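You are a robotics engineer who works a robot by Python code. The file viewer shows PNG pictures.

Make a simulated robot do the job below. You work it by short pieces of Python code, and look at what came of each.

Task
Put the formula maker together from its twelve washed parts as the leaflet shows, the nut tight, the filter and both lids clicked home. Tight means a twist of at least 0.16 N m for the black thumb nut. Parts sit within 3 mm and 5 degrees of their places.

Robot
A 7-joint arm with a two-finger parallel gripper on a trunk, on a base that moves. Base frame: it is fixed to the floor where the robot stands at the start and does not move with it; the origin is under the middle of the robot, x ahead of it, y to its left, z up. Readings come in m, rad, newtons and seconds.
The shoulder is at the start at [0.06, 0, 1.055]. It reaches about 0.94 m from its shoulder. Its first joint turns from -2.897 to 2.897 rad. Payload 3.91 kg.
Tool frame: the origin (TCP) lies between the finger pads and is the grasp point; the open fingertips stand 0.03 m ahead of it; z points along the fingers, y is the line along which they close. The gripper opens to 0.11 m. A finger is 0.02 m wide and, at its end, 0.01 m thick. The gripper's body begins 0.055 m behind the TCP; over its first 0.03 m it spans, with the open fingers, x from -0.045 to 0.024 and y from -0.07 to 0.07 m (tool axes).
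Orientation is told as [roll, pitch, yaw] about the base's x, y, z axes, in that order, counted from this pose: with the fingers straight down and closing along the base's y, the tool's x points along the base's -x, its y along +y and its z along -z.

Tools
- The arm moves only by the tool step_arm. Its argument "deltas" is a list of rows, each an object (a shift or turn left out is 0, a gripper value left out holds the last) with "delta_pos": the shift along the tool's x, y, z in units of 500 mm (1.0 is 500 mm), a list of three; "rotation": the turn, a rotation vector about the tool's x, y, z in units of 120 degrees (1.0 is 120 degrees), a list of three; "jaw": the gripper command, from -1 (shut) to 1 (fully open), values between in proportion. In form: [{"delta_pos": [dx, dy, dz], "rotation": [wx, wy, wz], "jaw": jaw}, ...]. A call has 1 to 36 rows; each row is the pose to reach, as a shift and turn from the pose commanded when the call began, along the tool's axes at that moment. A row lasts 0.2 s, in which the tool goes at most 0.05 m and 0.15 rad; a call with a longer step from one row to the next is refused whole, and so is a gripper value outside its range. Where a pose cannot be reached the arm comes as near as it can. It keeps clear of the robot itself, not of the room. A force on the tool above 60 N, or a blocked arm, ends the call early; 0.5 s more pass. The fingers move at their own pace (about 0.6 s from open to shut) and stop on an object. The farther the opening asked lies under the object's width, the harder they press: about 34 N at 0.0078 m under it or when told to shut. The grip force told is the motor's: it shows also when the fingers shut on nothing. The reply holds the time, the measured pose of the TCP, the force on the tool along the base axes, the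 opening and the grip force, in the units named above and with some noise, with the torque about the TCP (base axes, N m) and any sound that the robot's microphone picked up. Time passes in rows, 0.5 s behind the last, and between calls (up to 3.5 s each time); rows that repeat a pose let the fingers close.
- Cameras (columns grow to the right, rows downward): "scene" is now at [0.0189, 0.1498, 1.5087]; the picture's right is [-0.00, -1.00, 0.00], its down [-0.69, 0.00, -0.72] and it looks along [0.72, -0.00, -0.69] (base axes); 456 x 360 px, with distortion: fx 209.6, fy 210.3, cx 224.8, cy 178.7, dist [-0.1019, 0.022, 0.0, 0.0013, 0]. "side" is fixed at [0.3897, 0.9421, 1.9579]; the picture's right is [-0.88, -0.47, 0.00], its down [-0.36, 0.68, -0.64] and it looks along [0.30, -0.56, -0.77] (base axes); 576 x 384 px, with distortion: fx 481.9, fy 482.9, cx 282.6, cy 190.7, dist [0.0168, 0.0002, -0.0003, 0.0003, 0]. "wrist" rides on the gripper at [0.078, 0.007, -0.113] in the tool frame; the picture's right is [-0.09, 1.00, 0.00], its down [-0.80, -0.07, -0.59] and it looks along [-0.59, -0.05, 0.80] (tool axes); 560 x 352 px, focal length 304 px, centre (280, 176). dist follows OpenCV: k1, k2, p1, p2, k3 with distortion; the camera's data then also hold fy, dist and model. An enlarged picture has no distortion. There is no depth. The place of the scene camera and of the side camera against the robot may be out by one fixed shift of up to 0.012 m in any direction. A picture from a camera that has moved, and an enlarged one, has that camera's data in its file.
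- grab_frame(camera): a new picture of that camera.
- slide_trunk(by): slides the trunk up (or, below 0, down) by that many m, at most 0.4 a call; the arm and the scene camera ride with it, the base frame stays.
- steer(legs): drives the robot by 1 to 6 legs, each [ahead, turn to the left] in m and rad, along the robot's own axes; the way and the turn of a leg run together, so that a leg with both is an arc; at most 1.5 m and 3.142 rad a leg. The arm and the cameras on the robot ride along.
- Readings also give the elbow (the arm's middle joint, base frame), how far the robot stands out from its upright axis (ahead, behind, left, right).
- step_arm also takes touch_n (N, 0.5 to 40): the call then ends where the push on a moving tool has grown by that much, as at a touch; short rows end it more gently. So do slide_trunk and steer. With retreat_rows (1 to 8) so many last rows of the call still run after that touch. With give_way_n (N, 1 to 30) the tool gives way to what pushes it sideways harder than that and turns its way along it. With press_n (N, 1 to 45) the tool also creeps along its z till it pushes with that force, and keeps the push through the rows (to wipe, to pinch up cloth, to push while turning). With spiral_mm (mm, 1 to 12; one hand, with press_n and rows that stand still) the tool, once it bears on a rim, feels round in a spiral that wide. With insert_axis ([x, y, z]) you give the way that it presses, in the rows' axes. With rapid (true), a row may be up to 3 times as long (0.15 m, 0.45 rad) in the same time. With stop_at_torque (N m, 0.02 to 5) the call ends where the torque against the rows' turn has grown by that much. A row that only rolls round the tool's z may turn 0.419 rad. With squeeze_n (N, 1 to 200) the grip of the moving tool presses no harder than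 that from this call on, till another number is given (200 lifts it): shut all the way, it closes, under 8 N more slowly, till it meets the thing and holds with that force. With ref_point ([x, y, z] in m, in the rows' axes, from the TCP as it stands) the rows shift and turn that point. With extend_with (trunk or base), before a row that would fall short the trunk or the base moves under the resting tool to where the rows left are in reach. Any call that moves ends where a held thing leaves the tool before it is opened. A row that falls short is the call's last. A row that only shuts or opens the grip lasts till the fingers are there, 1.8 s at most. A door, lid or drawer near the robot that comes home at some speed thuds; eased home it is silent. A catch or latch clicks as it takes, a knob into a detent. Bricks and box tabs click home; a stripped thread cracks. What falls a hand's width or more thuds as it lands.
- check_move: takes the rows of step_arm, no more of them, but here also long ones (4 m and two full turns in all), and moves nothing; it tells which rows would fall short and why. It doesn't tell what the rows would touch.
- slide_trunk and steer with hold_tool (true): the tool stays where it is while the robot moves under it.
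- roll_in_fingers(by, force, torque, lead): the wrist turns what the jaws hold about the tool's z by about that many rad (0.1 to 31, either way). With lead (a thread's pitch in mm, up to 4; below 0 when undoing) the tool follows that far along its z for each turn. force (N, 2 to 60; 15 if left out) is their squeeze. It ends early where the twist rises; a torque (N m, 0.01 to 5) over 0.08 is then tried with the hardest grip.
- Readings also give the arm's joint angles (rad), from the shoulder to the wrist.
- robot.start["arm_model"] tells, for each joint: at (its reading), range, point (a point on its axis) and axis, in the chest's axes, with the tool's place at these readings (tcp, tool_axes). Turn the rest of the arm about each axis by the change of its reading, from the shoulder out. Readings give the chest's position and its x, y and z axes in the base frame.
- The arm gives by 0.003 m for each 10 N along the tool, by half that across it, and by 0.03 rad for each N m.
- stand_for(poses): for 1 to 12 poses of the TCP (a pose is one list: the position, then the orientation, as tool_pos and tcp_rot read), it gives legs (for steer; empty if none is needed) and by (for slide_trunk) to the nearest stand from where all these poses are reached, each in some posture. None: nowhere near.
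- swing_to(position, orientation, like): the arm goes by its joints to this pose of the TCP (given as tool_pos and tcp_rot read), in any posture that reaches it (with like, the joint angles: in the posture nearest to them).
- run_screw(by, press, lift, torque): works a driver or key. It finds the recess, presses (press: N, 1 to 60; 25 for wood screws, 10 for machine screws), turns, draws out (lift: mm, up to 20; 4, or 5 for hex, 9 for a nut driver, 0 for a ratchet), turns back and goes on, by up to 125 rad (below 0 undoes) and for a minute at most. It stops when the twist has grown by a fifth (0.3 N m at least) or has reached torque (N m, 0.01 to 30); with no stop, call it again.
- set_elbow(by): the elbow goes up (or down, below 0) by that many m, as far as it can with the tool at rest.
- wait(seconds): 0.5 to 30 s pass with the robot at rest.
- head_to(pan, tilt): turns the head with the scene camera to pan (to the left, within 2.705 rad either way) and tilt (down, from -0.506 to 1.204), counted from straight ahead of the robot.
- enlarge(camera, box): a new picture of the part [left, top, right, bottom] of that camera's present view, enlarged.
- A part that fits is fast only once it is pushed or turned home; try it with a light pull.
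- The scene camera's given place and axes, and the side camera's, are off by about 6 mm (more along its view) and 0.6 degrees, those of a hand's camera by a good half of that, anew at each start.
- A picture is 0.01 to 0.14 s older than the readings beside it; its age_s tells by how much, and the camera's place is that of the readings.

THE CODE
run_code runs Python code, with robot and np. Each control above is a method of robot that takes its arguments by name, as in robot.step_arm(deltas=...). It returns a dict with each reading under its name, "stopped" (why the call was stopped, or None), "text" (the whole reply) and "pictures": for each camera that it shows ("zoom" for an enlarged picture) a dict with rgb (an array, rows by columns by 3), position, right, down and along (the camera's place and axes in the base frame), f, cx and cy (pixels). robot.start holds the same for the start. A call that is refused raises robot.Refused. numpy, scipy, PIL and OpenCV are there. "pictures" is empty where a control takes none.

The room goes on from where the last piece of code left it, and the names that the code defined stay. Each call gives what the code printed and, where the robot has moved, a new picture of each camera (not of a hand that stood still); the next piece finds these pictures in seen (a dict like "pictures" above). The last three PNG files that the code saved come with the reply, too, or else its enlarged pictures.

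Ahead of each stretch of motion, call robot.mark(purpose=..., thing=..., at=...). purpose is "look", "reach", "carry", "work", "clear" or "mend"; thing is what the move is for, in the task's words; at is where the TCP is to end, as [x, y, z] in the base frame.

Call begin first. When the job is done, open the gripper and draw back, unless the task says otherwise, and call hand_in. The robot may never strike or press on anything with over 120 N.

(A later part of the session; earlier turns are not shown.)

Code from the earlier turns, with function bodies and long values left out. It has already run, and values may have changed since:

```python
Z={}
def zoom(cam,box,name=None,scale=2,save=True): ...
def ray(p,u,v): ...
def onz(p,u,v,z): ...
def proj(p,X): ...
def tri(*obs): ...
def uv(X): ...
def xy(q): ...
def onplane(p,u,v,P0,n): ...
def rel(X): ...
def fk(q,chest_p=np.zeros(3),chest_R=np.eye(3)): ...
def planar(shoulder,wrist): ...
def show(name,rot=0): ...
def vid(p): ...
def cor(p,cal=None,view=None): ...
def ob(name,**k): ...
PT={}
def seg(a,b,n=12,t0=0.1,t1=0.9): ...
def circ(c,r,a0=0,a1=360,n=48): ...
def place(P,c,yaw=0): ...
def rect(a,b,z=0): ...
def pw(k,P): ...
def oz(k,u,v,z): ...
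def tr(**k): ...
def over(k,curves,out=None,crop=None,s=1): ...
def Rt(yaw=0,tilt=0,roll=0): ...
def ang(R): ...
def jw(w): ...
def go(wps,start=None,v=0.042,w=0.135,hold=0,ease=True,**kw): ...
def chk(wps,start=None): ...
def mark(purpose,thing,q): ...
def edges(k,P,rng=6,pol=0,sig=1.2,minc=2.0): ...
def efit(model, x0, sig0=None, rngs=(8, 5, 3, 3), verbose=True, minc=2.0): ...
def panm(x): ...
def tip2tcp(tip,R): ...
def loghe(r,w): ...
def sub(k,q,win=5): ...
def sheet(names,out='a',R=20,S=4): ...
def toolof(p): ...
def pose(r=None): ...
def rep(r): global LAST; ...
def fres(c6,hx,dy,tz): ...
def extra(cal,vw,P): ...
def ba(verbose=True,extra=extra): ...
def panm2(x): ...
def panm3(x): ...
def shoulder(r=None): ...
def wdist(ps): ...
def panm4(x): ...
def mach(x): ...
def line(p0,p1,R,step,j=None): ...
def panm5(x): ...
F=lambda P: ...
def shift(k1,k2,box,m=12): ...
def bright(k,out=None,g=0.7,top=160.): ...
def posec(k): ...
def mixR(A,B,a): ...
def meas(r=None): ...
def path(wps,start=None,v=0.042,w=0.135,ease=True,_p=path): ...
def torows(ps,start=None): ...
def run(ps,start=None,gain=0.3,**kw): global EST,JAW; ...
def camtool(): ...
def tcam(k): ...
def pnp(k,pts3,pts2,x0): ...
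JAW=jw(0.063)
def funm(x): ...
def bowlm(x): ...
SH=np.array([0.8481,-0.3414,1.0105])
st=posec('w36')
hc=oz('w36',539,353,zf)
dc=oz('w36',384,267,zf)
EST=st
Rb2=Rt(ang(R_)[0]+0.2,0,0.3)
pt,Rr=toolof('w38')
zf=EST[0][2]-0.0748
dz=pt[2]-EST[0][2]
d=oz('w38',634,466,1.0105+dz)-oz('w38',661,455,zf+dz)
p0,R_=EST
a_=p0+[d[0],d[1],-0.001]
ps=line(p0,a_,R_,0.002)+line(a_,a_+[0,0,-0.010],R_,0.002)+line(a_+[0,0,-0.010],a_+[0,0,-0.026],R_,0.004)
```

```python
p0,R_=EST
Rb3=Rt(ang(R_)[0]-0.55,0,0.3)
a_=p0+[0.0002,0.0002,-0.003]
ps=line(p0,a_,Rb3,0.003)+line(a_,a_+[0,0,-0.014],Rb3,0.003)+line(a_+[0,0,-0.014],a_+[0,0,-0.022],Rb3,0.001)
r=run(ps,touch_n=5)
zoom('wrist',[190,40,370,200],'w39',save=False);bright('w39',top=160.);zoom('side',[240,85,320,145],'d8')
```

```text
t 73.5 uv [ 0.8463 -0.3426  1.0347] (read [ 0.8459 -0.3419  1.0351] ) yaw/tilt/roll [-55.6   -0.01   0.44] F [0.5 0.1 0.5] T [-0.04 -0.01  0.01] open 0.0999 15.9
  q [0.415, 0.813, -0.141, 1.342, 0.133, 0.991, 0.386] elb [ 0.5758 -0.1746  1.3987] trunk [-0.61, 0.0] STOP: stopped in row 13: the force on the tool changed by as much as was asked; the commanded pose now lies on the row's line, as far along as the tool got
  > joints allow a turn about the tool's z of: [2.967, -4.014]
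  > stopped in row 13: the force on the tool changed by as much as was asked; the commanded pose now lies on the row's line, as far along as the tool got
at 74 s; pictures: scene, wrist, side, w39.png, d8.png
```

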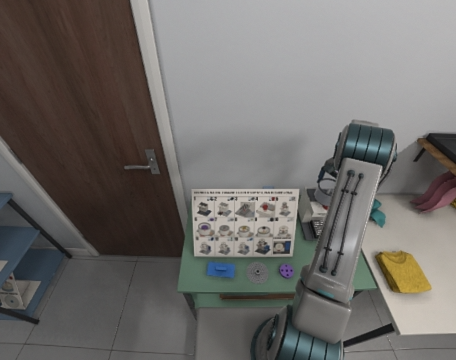

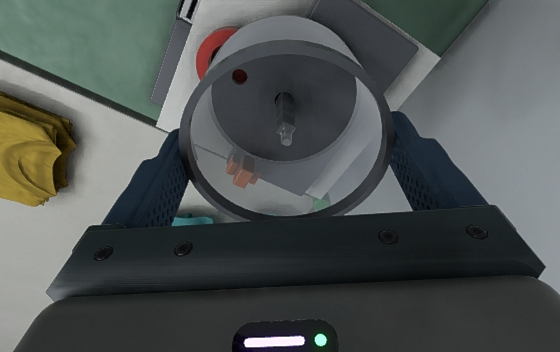

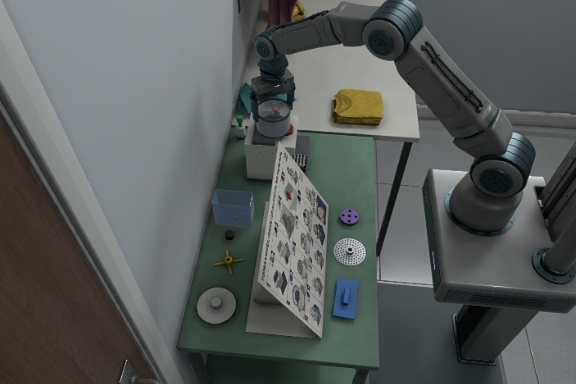

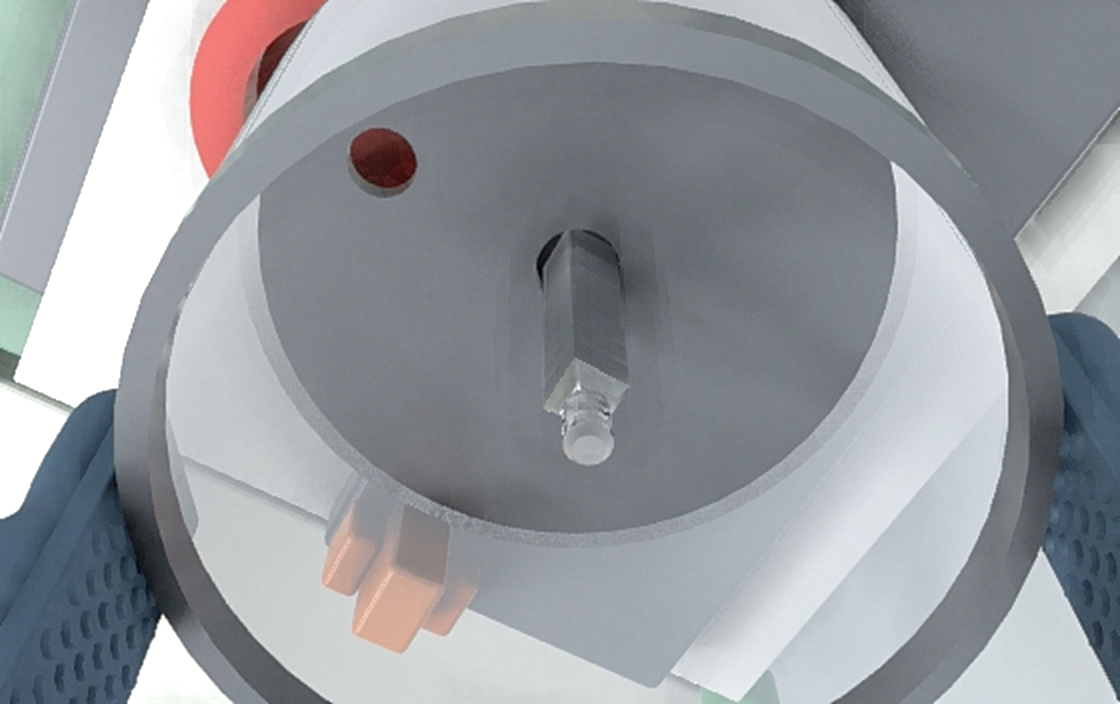

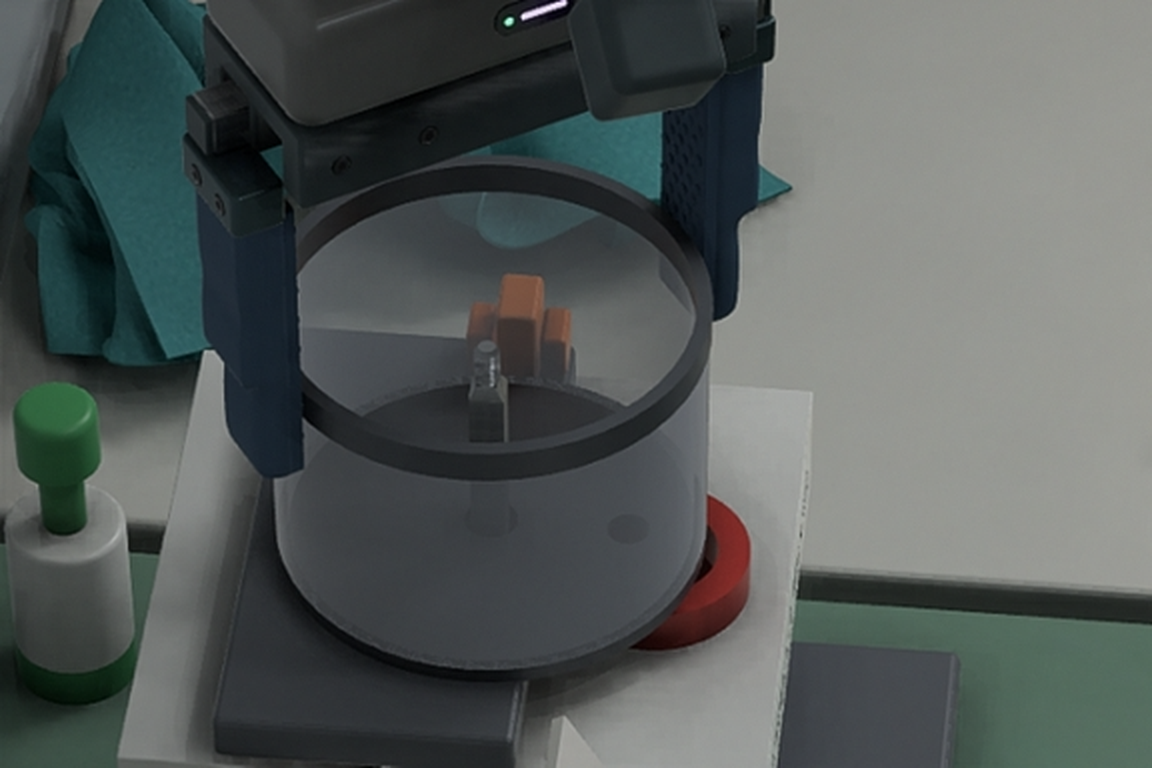

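```python
kt=tcam('fR')
def ontool(k,u,v,axis,val):
    o,d=ray(Z[k],u,v);o=uv(o);d=uv(d);return o+d*(val-o[axis])/d[axis]
print('finger outline',[ontool(kt,*q,0,0.0095)-[0,0.037,0] for q in [(453,128),(630,140),(745,345),(858,362),(985,575),(1080,700)]])
p0,R_=EST
mark('clear','bowl',p0+[0,0,0.045])
q=p0+[0,0,-0.0005]
r=run([(q,R_,JAW),(q,R_,1.0)])
zoom('wrist',[190,40,370,200],'w40',save=False);bright('w40',top=160.);zoom('side',[240,85,320,145],'d9',save=False);print(shift('d8','d9',(450,600,700,700)),shift('d8','d9',(490,265,550,330)))
wg=np.array([0.602,-0.1556,0.8125]);Rw=Rt(-2.7,0)
mark('reach','purple wheel',wg)
wps=[(q+[0,0,0.04],R_),([0.78,-0.335,1.085],Rt(-42,0),0.10),([0.665,-0.27,1.01],Rt(-20,0),0.08),(wg+[0.004,-0.012,0.085],Rw,0.072),(wg+[0,0,0.035],Rw,0.070)]
print(wdist(path(wps)));chk(wps)
r=go(wps)
zoom('wrist',[190,30,400,162],'w41');zoom('side',[240,85,320,145],'d9')
```

```text
finger outline [array([0.0095, 0.0002, 0.03  ]), array([0.0095, 0.0095, 0.0268]), array([0.0095, 0.0093, 0.0037]), array([0.0095, 0.014 , 0.0013]), array([ 0.0095,  0.0137, -0.0168]), array([ 0.0095,  0.0142, -0.0258])]
t 74.5 uv [ 0.8475 -0.3447  1.0333] (read [ 0.8463 -0.3432  1.0331] ) yaw/tilt/roll [-55.54  -0.02   0.11] F [ 0.6  0.1 -0.7] T [0.01 0.01 0.01] open 0.1098 0.0
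  q [0.412, 0.819, -0.145, 1.337, 0.127, 0.995, 0.389] elb [ 0.5815 -0.1775  1.3992] trunk [-0.61, 0.0]  
  > joints allow a turn about the tool's z of: [2.967, -4.014]
  meas-cmd [ 0.8 -1.7 -1.2] [ 0.06  0.04 -0.34]
[-0.3337 -0.2524  0.9977] [-0.3685 -0.2214  0.9869]
[0.622 0.612 0.582 0.548 0.51  0.474 0.44  0.407 0.378 0.353 0.335 0.329 0.331 0.334]
14 every row is in reach
rows 14
t 77.8 uv [ 0.6014 -0.154   0.8481] (read [ 0.6023 -0.1554  0.8476] ) yaw/tilt/roll [-2.99 -0.36 -0.31] F [-0.2 -0.7 -0.5] T [-0.01  0.01 -0.01] open 0.0699 0.1
  q [0.321, 0.792, -0.016, 2.405, -0.049, -0.052, -0.23] elb [ 0.5906 -0.1449  1.4066] trunk [-0.61, 0.0]  
  > joints allow a turn about the tool's z of: [4.887, -4.363]
  meas-cmd [-0.1  0.9  0.4] [-0.31 -0.37 -0.34]
at 78 s; pictures: scene, wrist, side, w40.png, w41.png, d9.png
```

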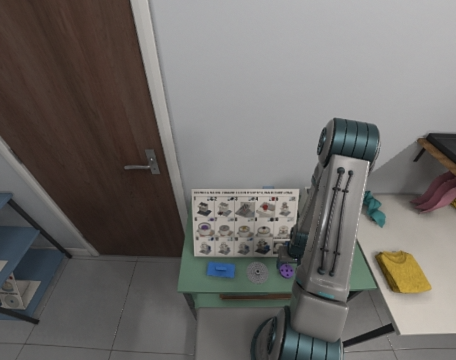

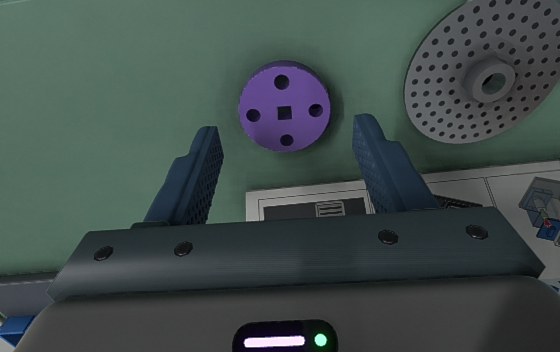

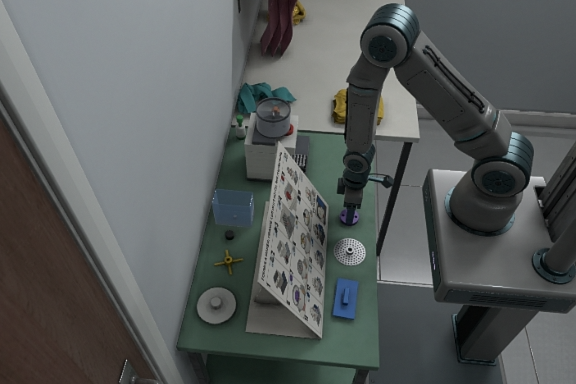

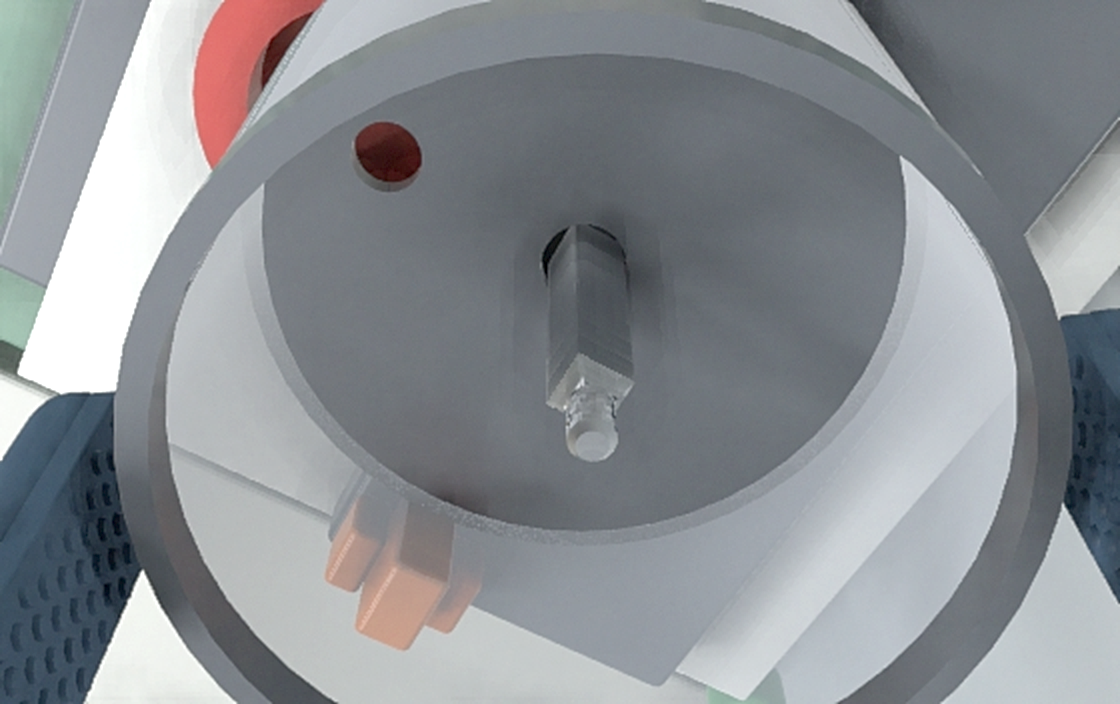

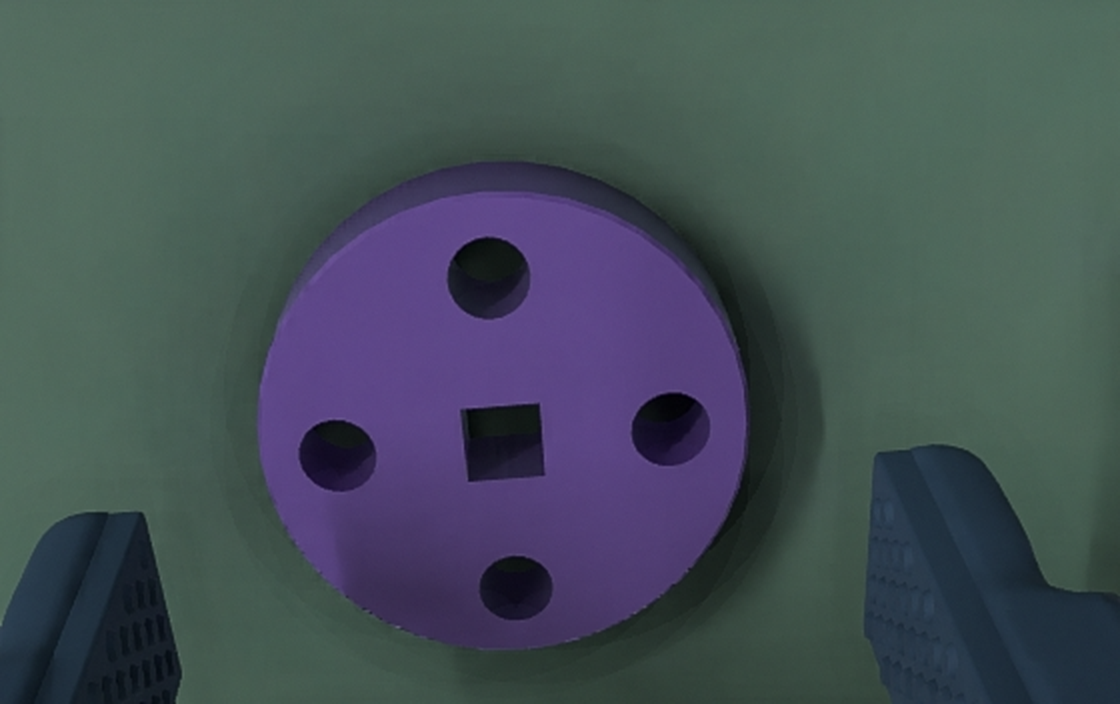

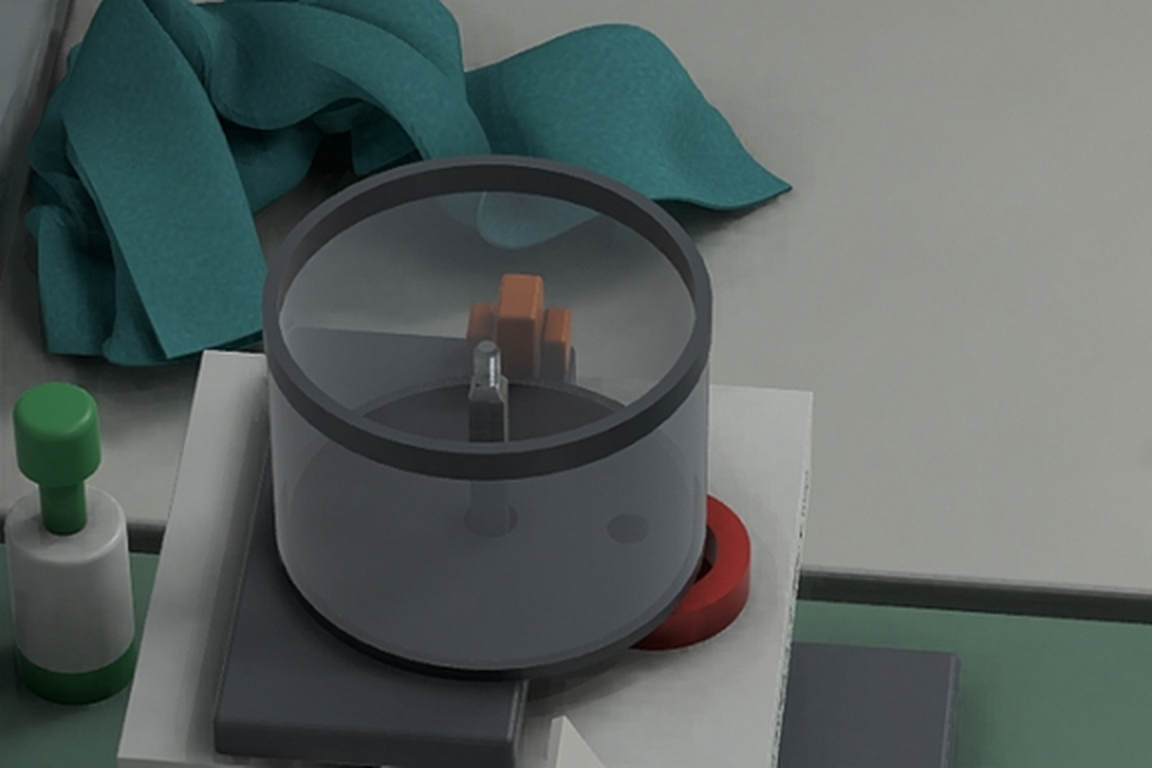

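```python
ob('wh1',w41=(516,587.5));ob('wh2',w41=(337.5,455));ob('wh3',w41=(671,428.5));ob('wh4',w41=(488.5,278));ob('wheelc',w41=(503.5,443))
zoom('wrist',[390,0,560,150],'w42')
names,sg=ba()
for n,s_ in zip(names,sg):
    if n[:2]=='wh': print(n,uv(PT[n]),s_)
wc=np.mean([uv(PT['wh%d'%i]) for i in (1,2,3,4)],0);print(wc)
d1_=uv(PT['wh1']-PT['wh4']);d2_=uv(PT['wh3']-PT['wh2']);print(np.degrees(np.arctan2(d1_[1],d1_[0])),np.degrees(np.arctan2(d2_[1],d2_[0]))-90)
xw=efit(lambda x:[('w41',circ([x[0],x[1],wc[2]],x[2],-80,80,30)),('w41',circ([x[0],x[1],wc[2]-x[3]],x[2],130,230,20))],[wc[0],wc[1],0.028,0.012],sig0=[1e-5,1e-5,1,1],rngs=(10,5,3))
print([oz('w41',*q,wc[2])-wc for q in [(460,409),(541,403),(545,476),(468,482)]])
st=posec('w41');print(st[0],ang(st[1]))
# shaft yaw from the wrist picture taken at the bowl
print([oz('w40',*q,0.9965) for q in [(582,355),(634,385),(548,400)]])
```

```text
scene [ 0.0078 -0.0053 -0.0124 -0.0024 -0.006  -0.0023]
side [-0.0038  0.0015  0.0141  0.0013  0.0045  0.0006]
wrist [-0.0024 -0.0018  0.0001 -0.0045 -0.002  -0.0022]
wrist sigma [0.0003 0.0003 0.0005 0.0017 0.0018 0.0016] fing [ 0.13  0.09  0.14 -0.37 -0.16  0.13  0.01 -0.66 -0.07 -0.02 -0.17  0.64 -0.05 -0.07  0.31  0.22]
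large []
wheelc [ 0.6015 -0.1553  0.7891] [0.0006 0.0005 0.0009]
wh1 [ 0.6205 -0.1563  0.7891] [0.0006 0.0005 0.0009]
wh2 [ 0.6005 -0.1744  0.7891] [0.0006 0.0004 0.001 ]
wh3 [ 0.6025 -0.1363  0.7889] [0.0006 0.0005 0.0009]
wh4 [ 0.5824 -0.1543  0.7891] [0.0006 0.0005 0.001 ]
[ 0.6015 -0.1553  0.7891]
-2.9205284645525897 -3.056936774787502
fit [ 0.6015 -0.1553  0.0278  0.0123] n 54 med 0.38 [('w41', 30, 0.0), ('w41', 20, 0.0)]
[array([-0.0047, -0.0043,  0.    ]), array([-0.0041,  0.0048,  0.    ]), array([0.0048, 0.0042, 0.    ]), array([ 0.0044, -0.0047,  0.    ])]
[ 0.6019 -0.1543  0.8483] [-2.9912 -0.3382 -0.3169]
[array([ 0.8441, -0.3397,  0.9965]), array([ 0.8517, -0.3401,  0.9965]), array([ 0.8435, -0.3472,  0.9965])]
at 78 s; pictures: w42.png
```

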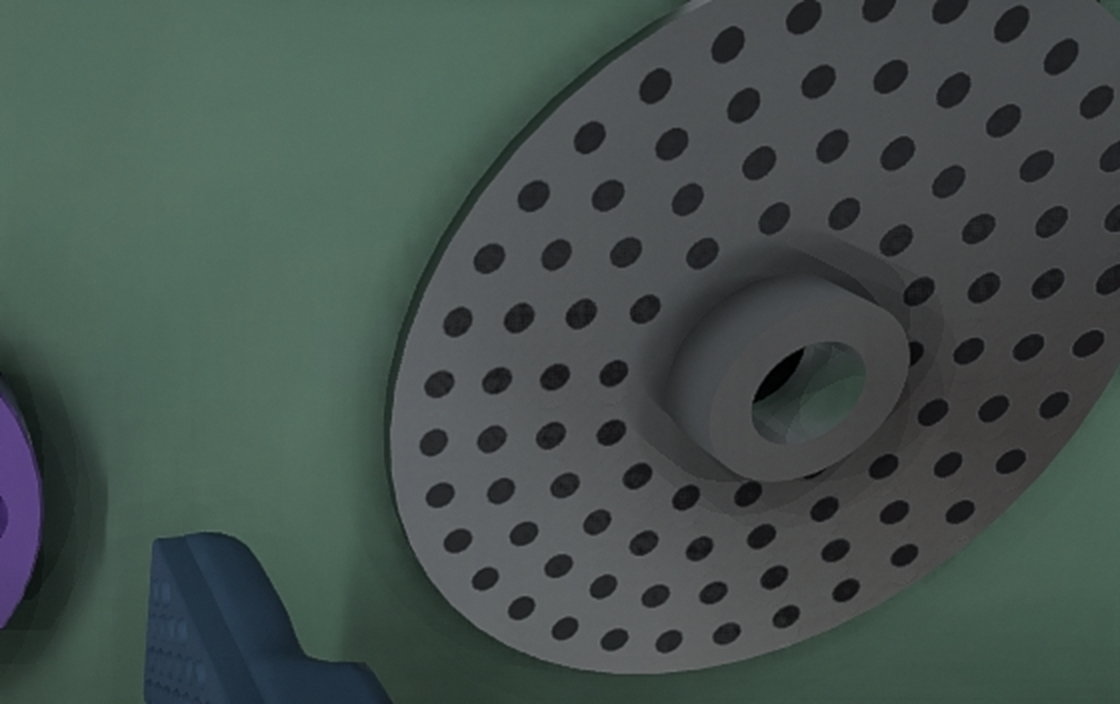

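```python
EST=st
Rw=Rt(-3.0,0);wg=np.array([wc[0],wc[1],0.8113])
mark('reach','purple wheel',wg)
ps=path([(wg+[0,0,0.016],Rw,0.066),(wg,Rw)],v=0.015);ps+=[ps[-1],(wg,Rw,-1.0)]
r=run(ps,squeeze_n=15)
zoom('wrist',[205,85,365,185],'w43')
if 0.052<r['opening']<0.058:
    h=np.array([SH[0],SH[1],1.050]);Rs=Rt(-0.26,0)
    mark('carry','purple wheel',[SH[0],SH[1],0.993])
    wps=[(wg+[0.003,-0.008,0.06],Rw),([0.66,-0.24,1.0],Rt(-2,0)),([0.765,-0.318,1.09],Rs),([0.838,-0.340,1.085],Rs),(h,Rs)]
    print(wdist(path(wps)))
    r=go(wps,hold=1)
    zoom('wrist',[205,85,365,185],'w44');zoom('side',[240,85,320,145],'d10')
```

```text
t 80.1 uv [ 0.6025 -0.1563  0.8107] (read [ 0.6034 -0.1557  0.8102] ) yaw/tilt/roll [-2.83  0.09  0.12] F [-0.2 -0.5  0.6] T [ 0.03  0.02 -0.01] open 0.0548 13.1
  q [0.342, 0.913, -0.007, 2.361, -0.059, -0.134, -0.236] elb [ 0.6115 -0.1539  1.367 ] trunk [-0.61, 0.0]  
  > mean force: [0.02, -0.28, 0.08]
  > joints allow a turn about the tool's z of: [4.887, -4.363]
  meas-cmd [ 1.5 -0.7 -0.8] [0.12 0.11 0.1 ]
[0.341 0.332 0.336 0.352 0.375 0.403 0.433 0.466 0.503 0.542 0.581 0.618 0.624 0.623]
rows 15
t 83.3 uv [ 0.8492 -0.3431  1.0506] (read [ 0.8486 -0.3423  1.0501] ) yaw/tilt/roll [-0.18  0.14  0.12] F [-0.3  1.   0. ] T [0.   0.   0.05] open 0.0548 13.0
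  q [0.557, 0.796, 0.099, 1.319, -0.079, 1.028, -0.442] elb [ 0.563  -0.2048  1.4035] trunk [-0.61, 0.0]  
  > joints allow a turn about the tool's z of: [4.014, -2.967]
  meas-cmd [ 0.8 -1.3  0.3] [0.06 0.15 0.15]
at 83 s; pictures: scene, wrist, side, w43.png, w44.png, d10.png
```

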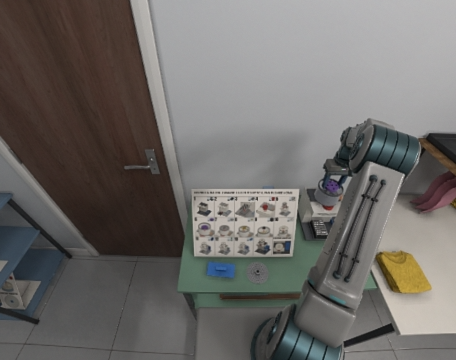

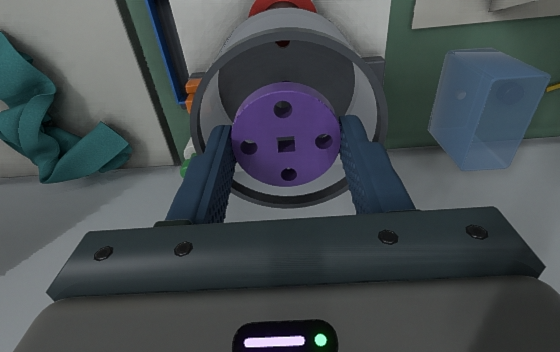

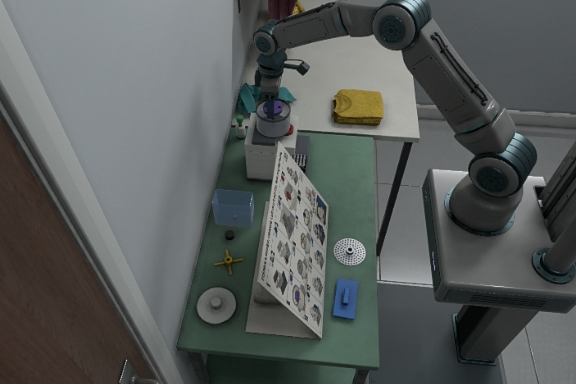

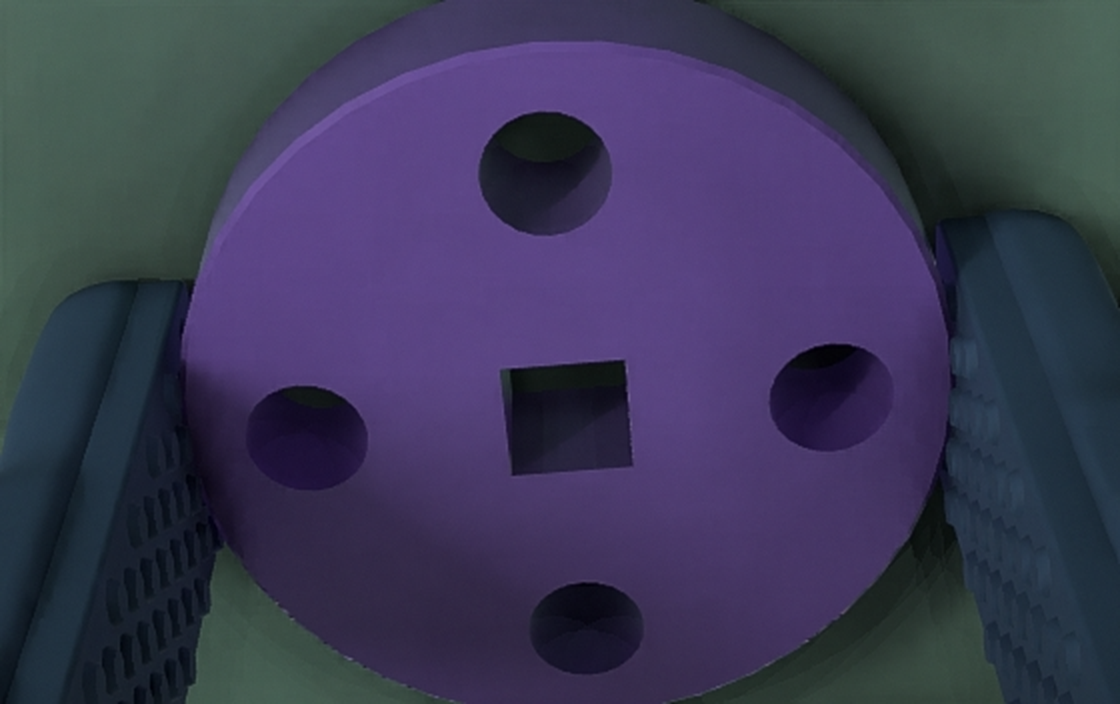

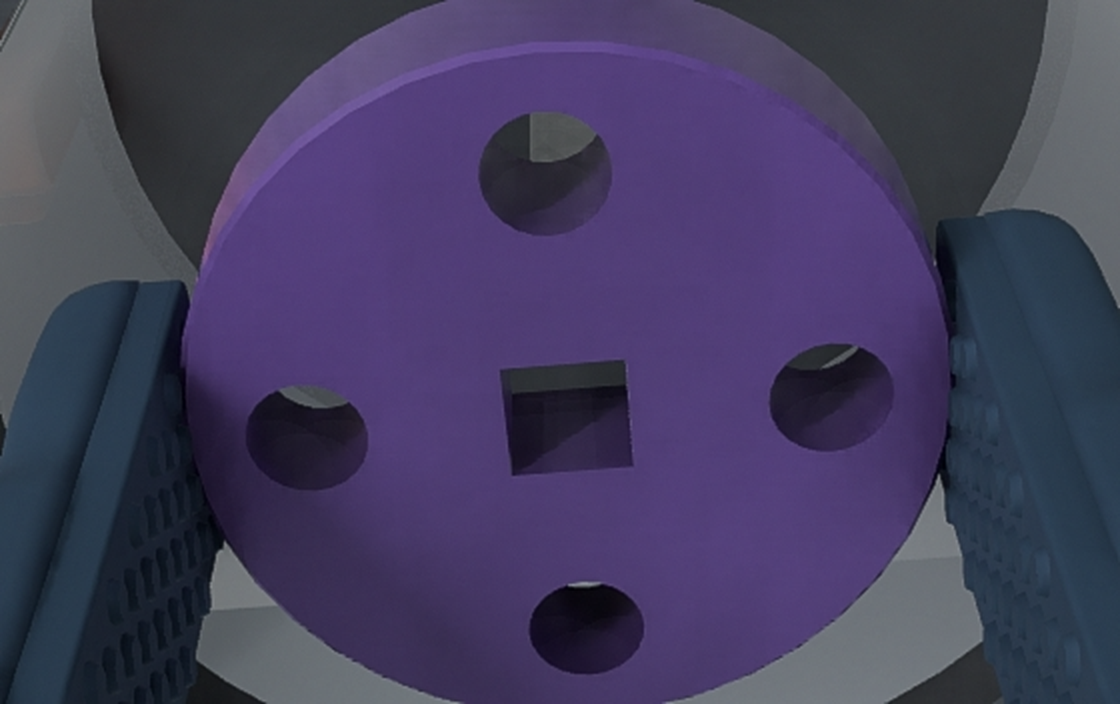

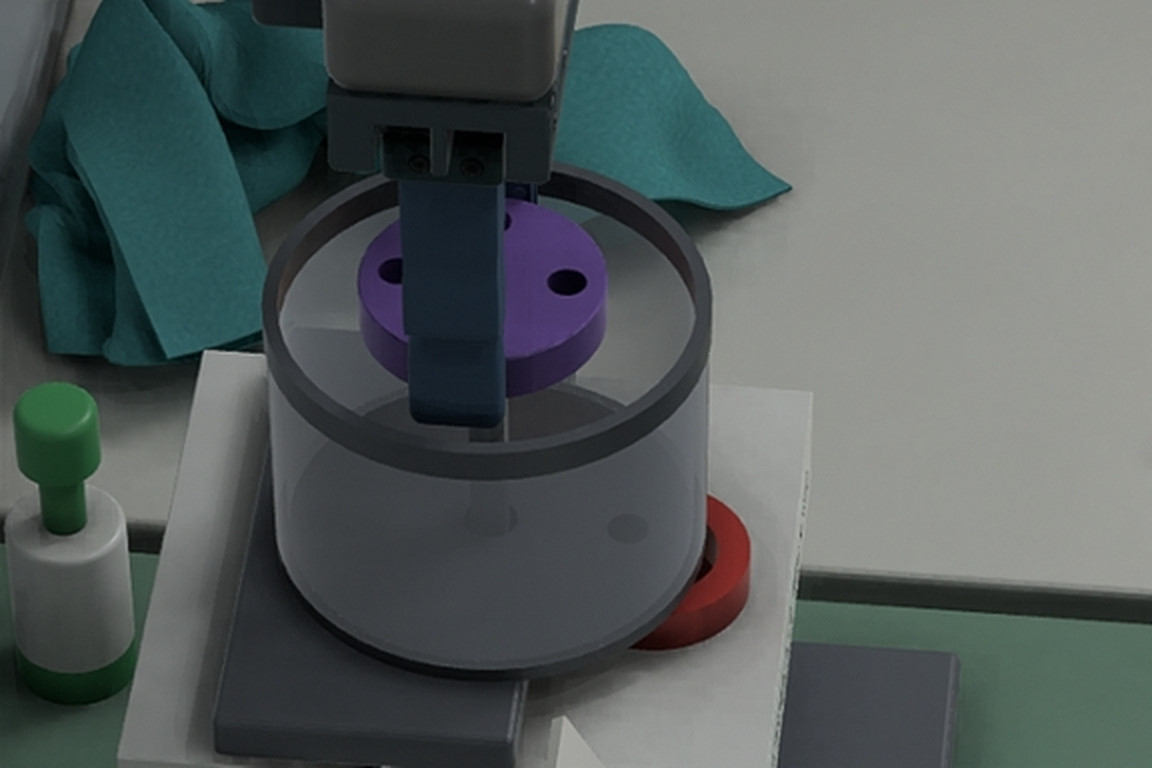

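```python
zoom('wrist',[150,15,430,215],'w45',save=False)
zoom('scene',[305,170,350,210],'s14',save=False)
# bowl rim and shaft in the side and earlier wrist picture
RO,RI=0.0503,0.0468
xr=efit(lambda x:[('d9',circ(x[:3],x[3],170,370,40)),('d9',circ(x[:3],x[4],0,360,60))],[0.848,-0.3414,1.024,RO,RI],sig0=[1,1,1e-5,1,1],rngs=(8,4,3))
print('tip in d9',oz('d9',486,349,1.0105),'floor hole',oz('d9',491,520,0.9585))
xr2=efit(lambda x:[('w40',circ(x[:3],RI,0,360,60)),('w40',circ(x[:3],RO,-150,40,40))],[*oz('w40',590,420,1.024)],rngs=(30,14,6,3))
print('tip in w40',oz('w40',592,445,xr2[2]-0.0135),'rim',xr2)
pt,Rr=toolof('w45')
xr3=efit(lambda x:[('w45',circ(x[:3],RI,110,250,40)),('w45',circ(x[:3],RI,-35,35,20)),('w45',circ(x[:3],RO,-35,35,20)),('w45',circ(x[:3],RO,90,110,10)),('w45',circ(x[:3],RO,250,270,10))],[0.848,-0.342,1.024],rngs=(14,8,4,3))
H3=np.array([[0.019,0,0],[0,-0.019,0],[0,0.019,0],[-0.019,0,0]])
xw2,e=pnp('w44',H3,[(587,628),(307,438),(831.5,397),(545,173)],[*(pt+[0,0,-0.022]),0,0,0]);print(xw2[:3],np.degrees(xw2[3:]),e,'in hand',xw2[:3]-pt)
xw3=efit(lambda x:[('d10',circ([x[0],x[1],xw2[2]],0.0278,150,260,20)),('d10',circ([x[0],x[1],xw2[2]],0.0278,-40,20,12)),('d10',circ([x[0],x[1],xw2[2]-0.012],0.0278,100,160,12))],xw2[:2],rngs=(10,5,3))
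print('wrist: rim-wheel',xr3-xw2[:3],' side: rim-wheel',xr[:2]-xw3)
over('w45',[circ(xr3,RI),circ(xr3,RO)]);over('w40',[circ(xr2,RI),circ(xr2,RO)]);over('d9',[circ(xr[:3],xr[3]),circ(xr[:3],xr[4])])
```

```text
fit [ 0.8478 -0.3423  1.024   0.0506  0.0471] n 100 med 0.23 [('d9', 38, -0.0), ('d9', 57, -0.0)]
tip in d9 [ 0.848  -0.3412  1.0105] floor hole [ 0.8475 -0.3411  0.9585]
fit [ 0.842  -0.3352  1.0235] n 15 med 0.46 [('w40', 10, 0.4), ('w40', 2, -1.3)]
tip in w40 [ 0.8473 -0.3434  1.01  ] rim [ 0.842  -0.3352  1.0235]
fit [ 0.8471 -0.3417  1.0248] n 99 med 0.25 [('w45', 36, 0.0), ('w45', 20, -0.0), ('w45', 20, 0.2), ('w45', 10, 0.0), ('w45', 10, -0.1)]
[ 0.8484 -0.3432  1.0301] [ 0.0393 -0.1011 -0.0582] [-0.1  0.2  0.  -0.2  0.1 -0.2 -0.   0.2] in hand [-0.0009 -0.     -0.0205]
fit [ 0.849  -0.3433] n 45 med 0.84 [('d10', 20, -0.2), ('d10', 12, 0.2), ('d10', 11, 0.9)]
wrist: rim-wheel [-0.0013  0.0014 -0.0053]  side: rim-wheel [-0.0011  0.001 ]
at 83 s; pictures: w45.png, w40.png, d9.png
```

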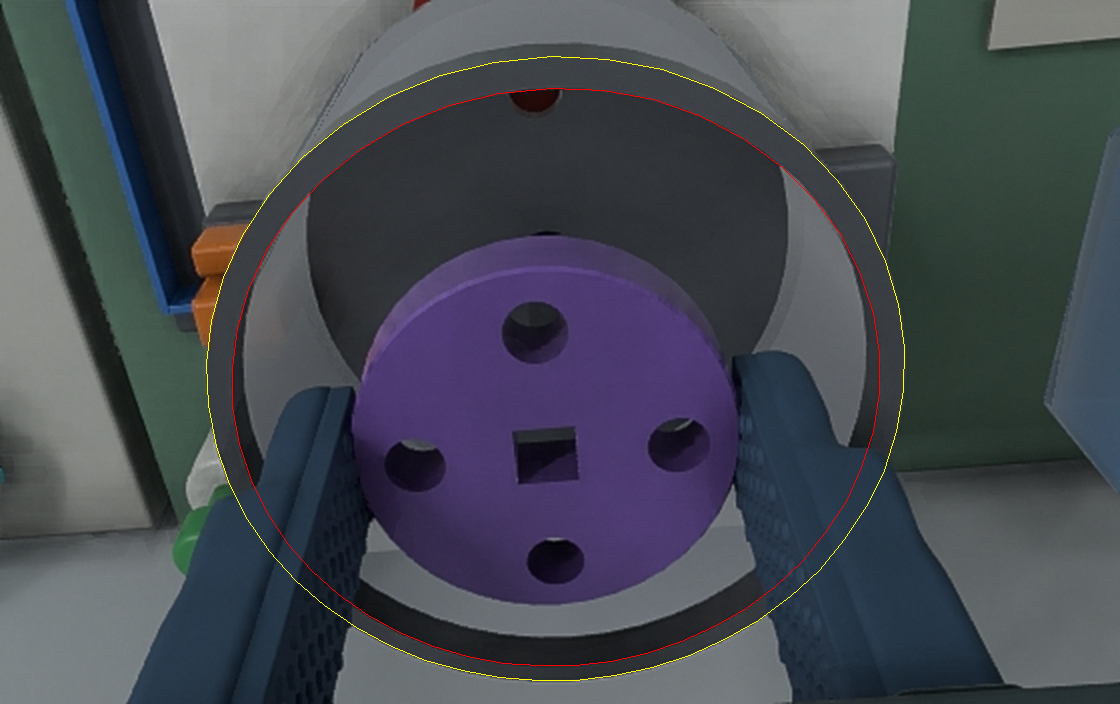

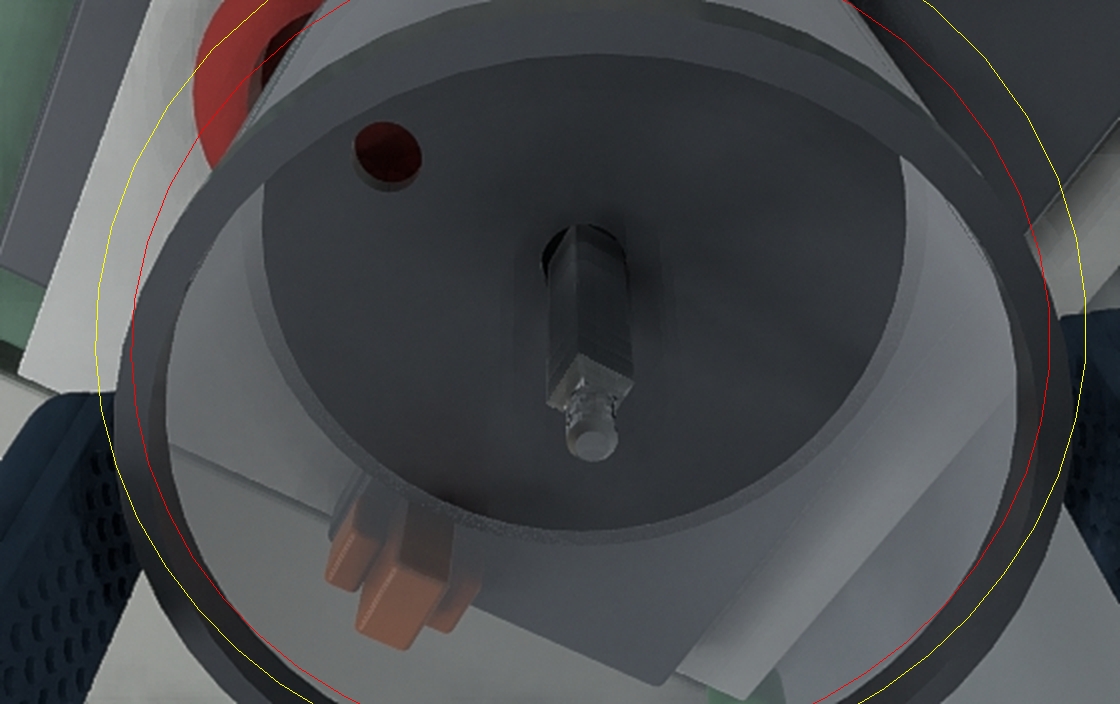

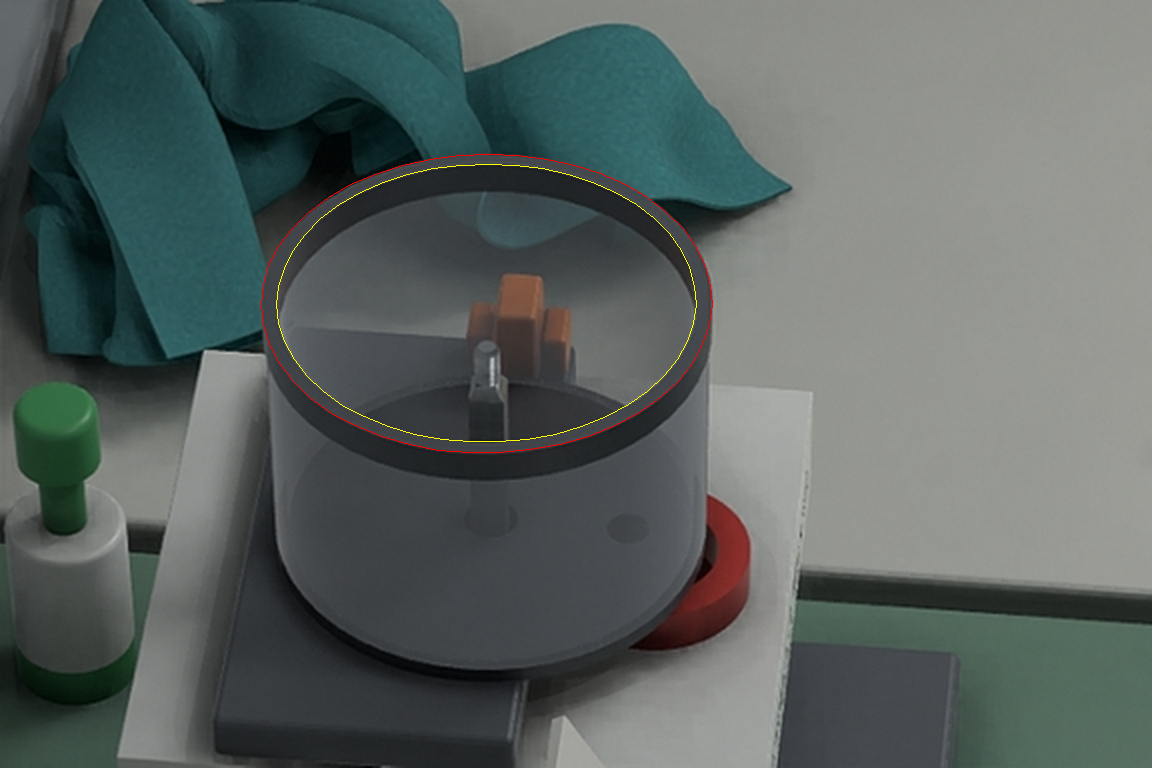

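```python
p0,R_=EST
a_=p0+[-0.0009,0.0018,-0.004]
ps=line(p0,a_,R_,0.003)+line(a_,a_+[0,0,-0.014],R_,0.003)
r=run(ps,touch_n=3)
zoom('wrist',[250,120,330,170],'w46',save=False);bright('w46',top=140.)
```

```text
t 85.1 uv [ 0.8481 -0.3406  1.0296] (read [ 0.8486 -0.3399  1.0318] ) yaw/tilt/roll [-0.33  0.11  0.2 ] F [ 0.8  0.3 -0.4] T [-0.02 -0.02 -0.07] open 0.0548 13.0
  q [0.553, 0.817, 0.098, 1.342, -0.08, 0.986, -0.438] elb [ 0.5675 -0.2026  1.3965] trunk [-0.61, 0.0]  
  > joints allow a turn about the tool's z of: [4.014, -2.967]
  meas-cmd [ 0.9 -0.3 -1.4] [-0.06  0.05  0.16]
at 85 s; pictures: scene, wrist, side, w46.png
```

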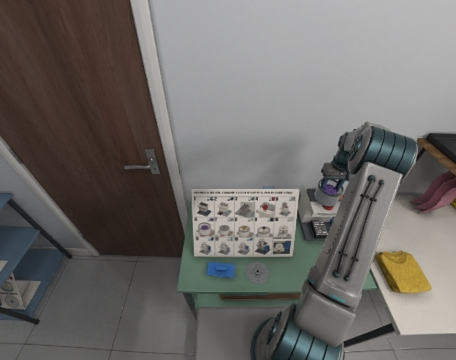

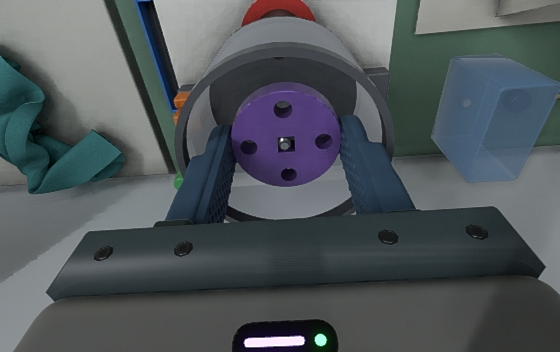

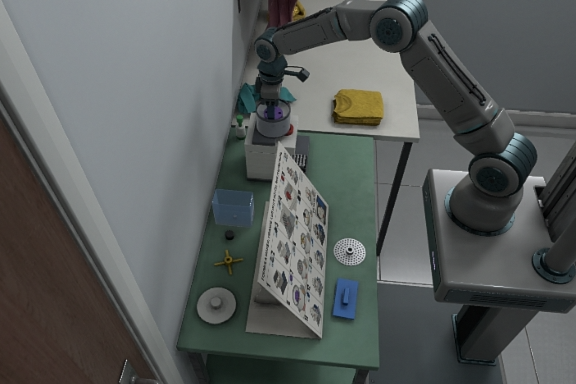

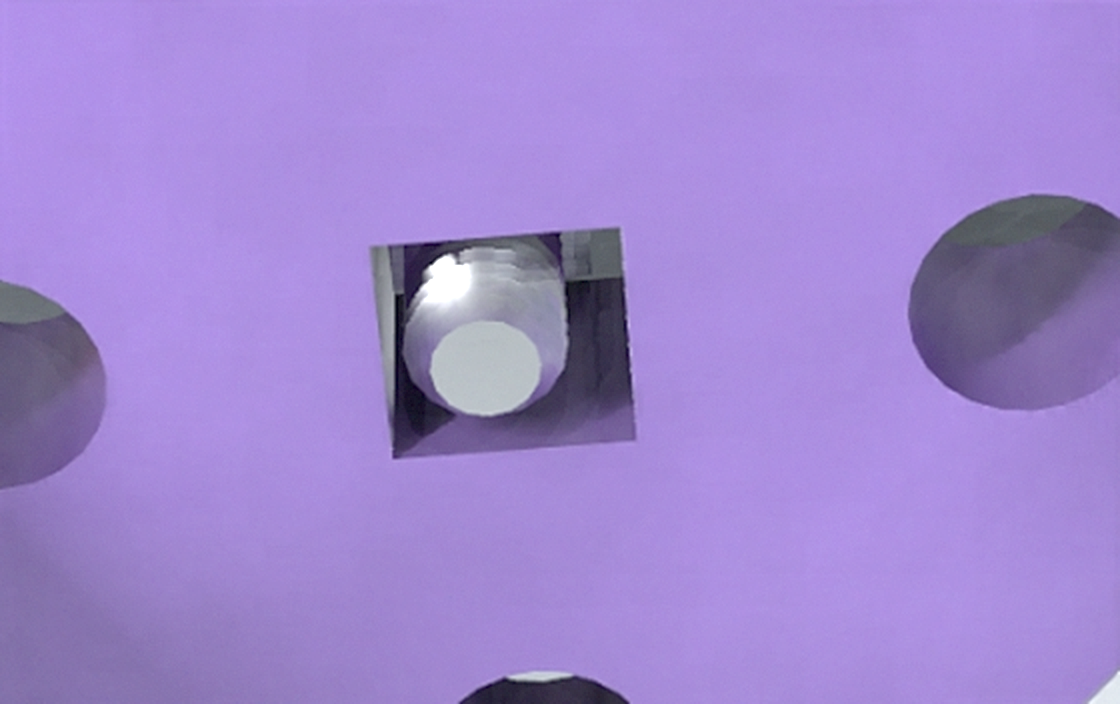

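```python
p0,R_=EST
a_=p0+[0.0005,-0.0007,-0.001]
ps=line(p0,a_,R_,0.002)+line(a_,a_+[0,0,-0.008],R_,0.002)+line(a_+[0,0,-0.008],a_+[0,0,-0.035],R_,0.004)+line(a_+[0,0,-0.035],a_+[0,0,-0.043],R_,0.001)
r=run(ps,touch_n=5)
zoom('wrist',[190,60,390,200],'w47',save=False);bright('w47',top=160.);zoom('side',[240,85,320,145],'d10')
```

```text
t 89.6 uv [ 0.8478 -0.3401  0.9909] (read [ 0.8479 -0.3423  0.9917] ) yaw/tilt/roll [-0.23  0.17  0.17] F [0.  0.5 0.2] T [-0.01  0.03  0.02] open 0.0548 12.7
  q [0.55, 0.873, 0.091, 1.358, -0.084, 0.915, -0.436] elb [ 0.5774 -0.2095  1.3769] trunk [-0.61, 0.0] STOP: stopped in row 20: the force on the tool changed by as much as was asked; the commanded pose now lies on the row's line, as far along as the tool got
  > joints allow a turn about the tool's z of: [4.014, -3.142]
  > stopped in row 20: the force on the tool changed by as much as was asked; the commanded pose now lies on the row's line, as far along as the tool got
at 90 s; pictures: scene, wrist, side, w47.png, d10.png
```

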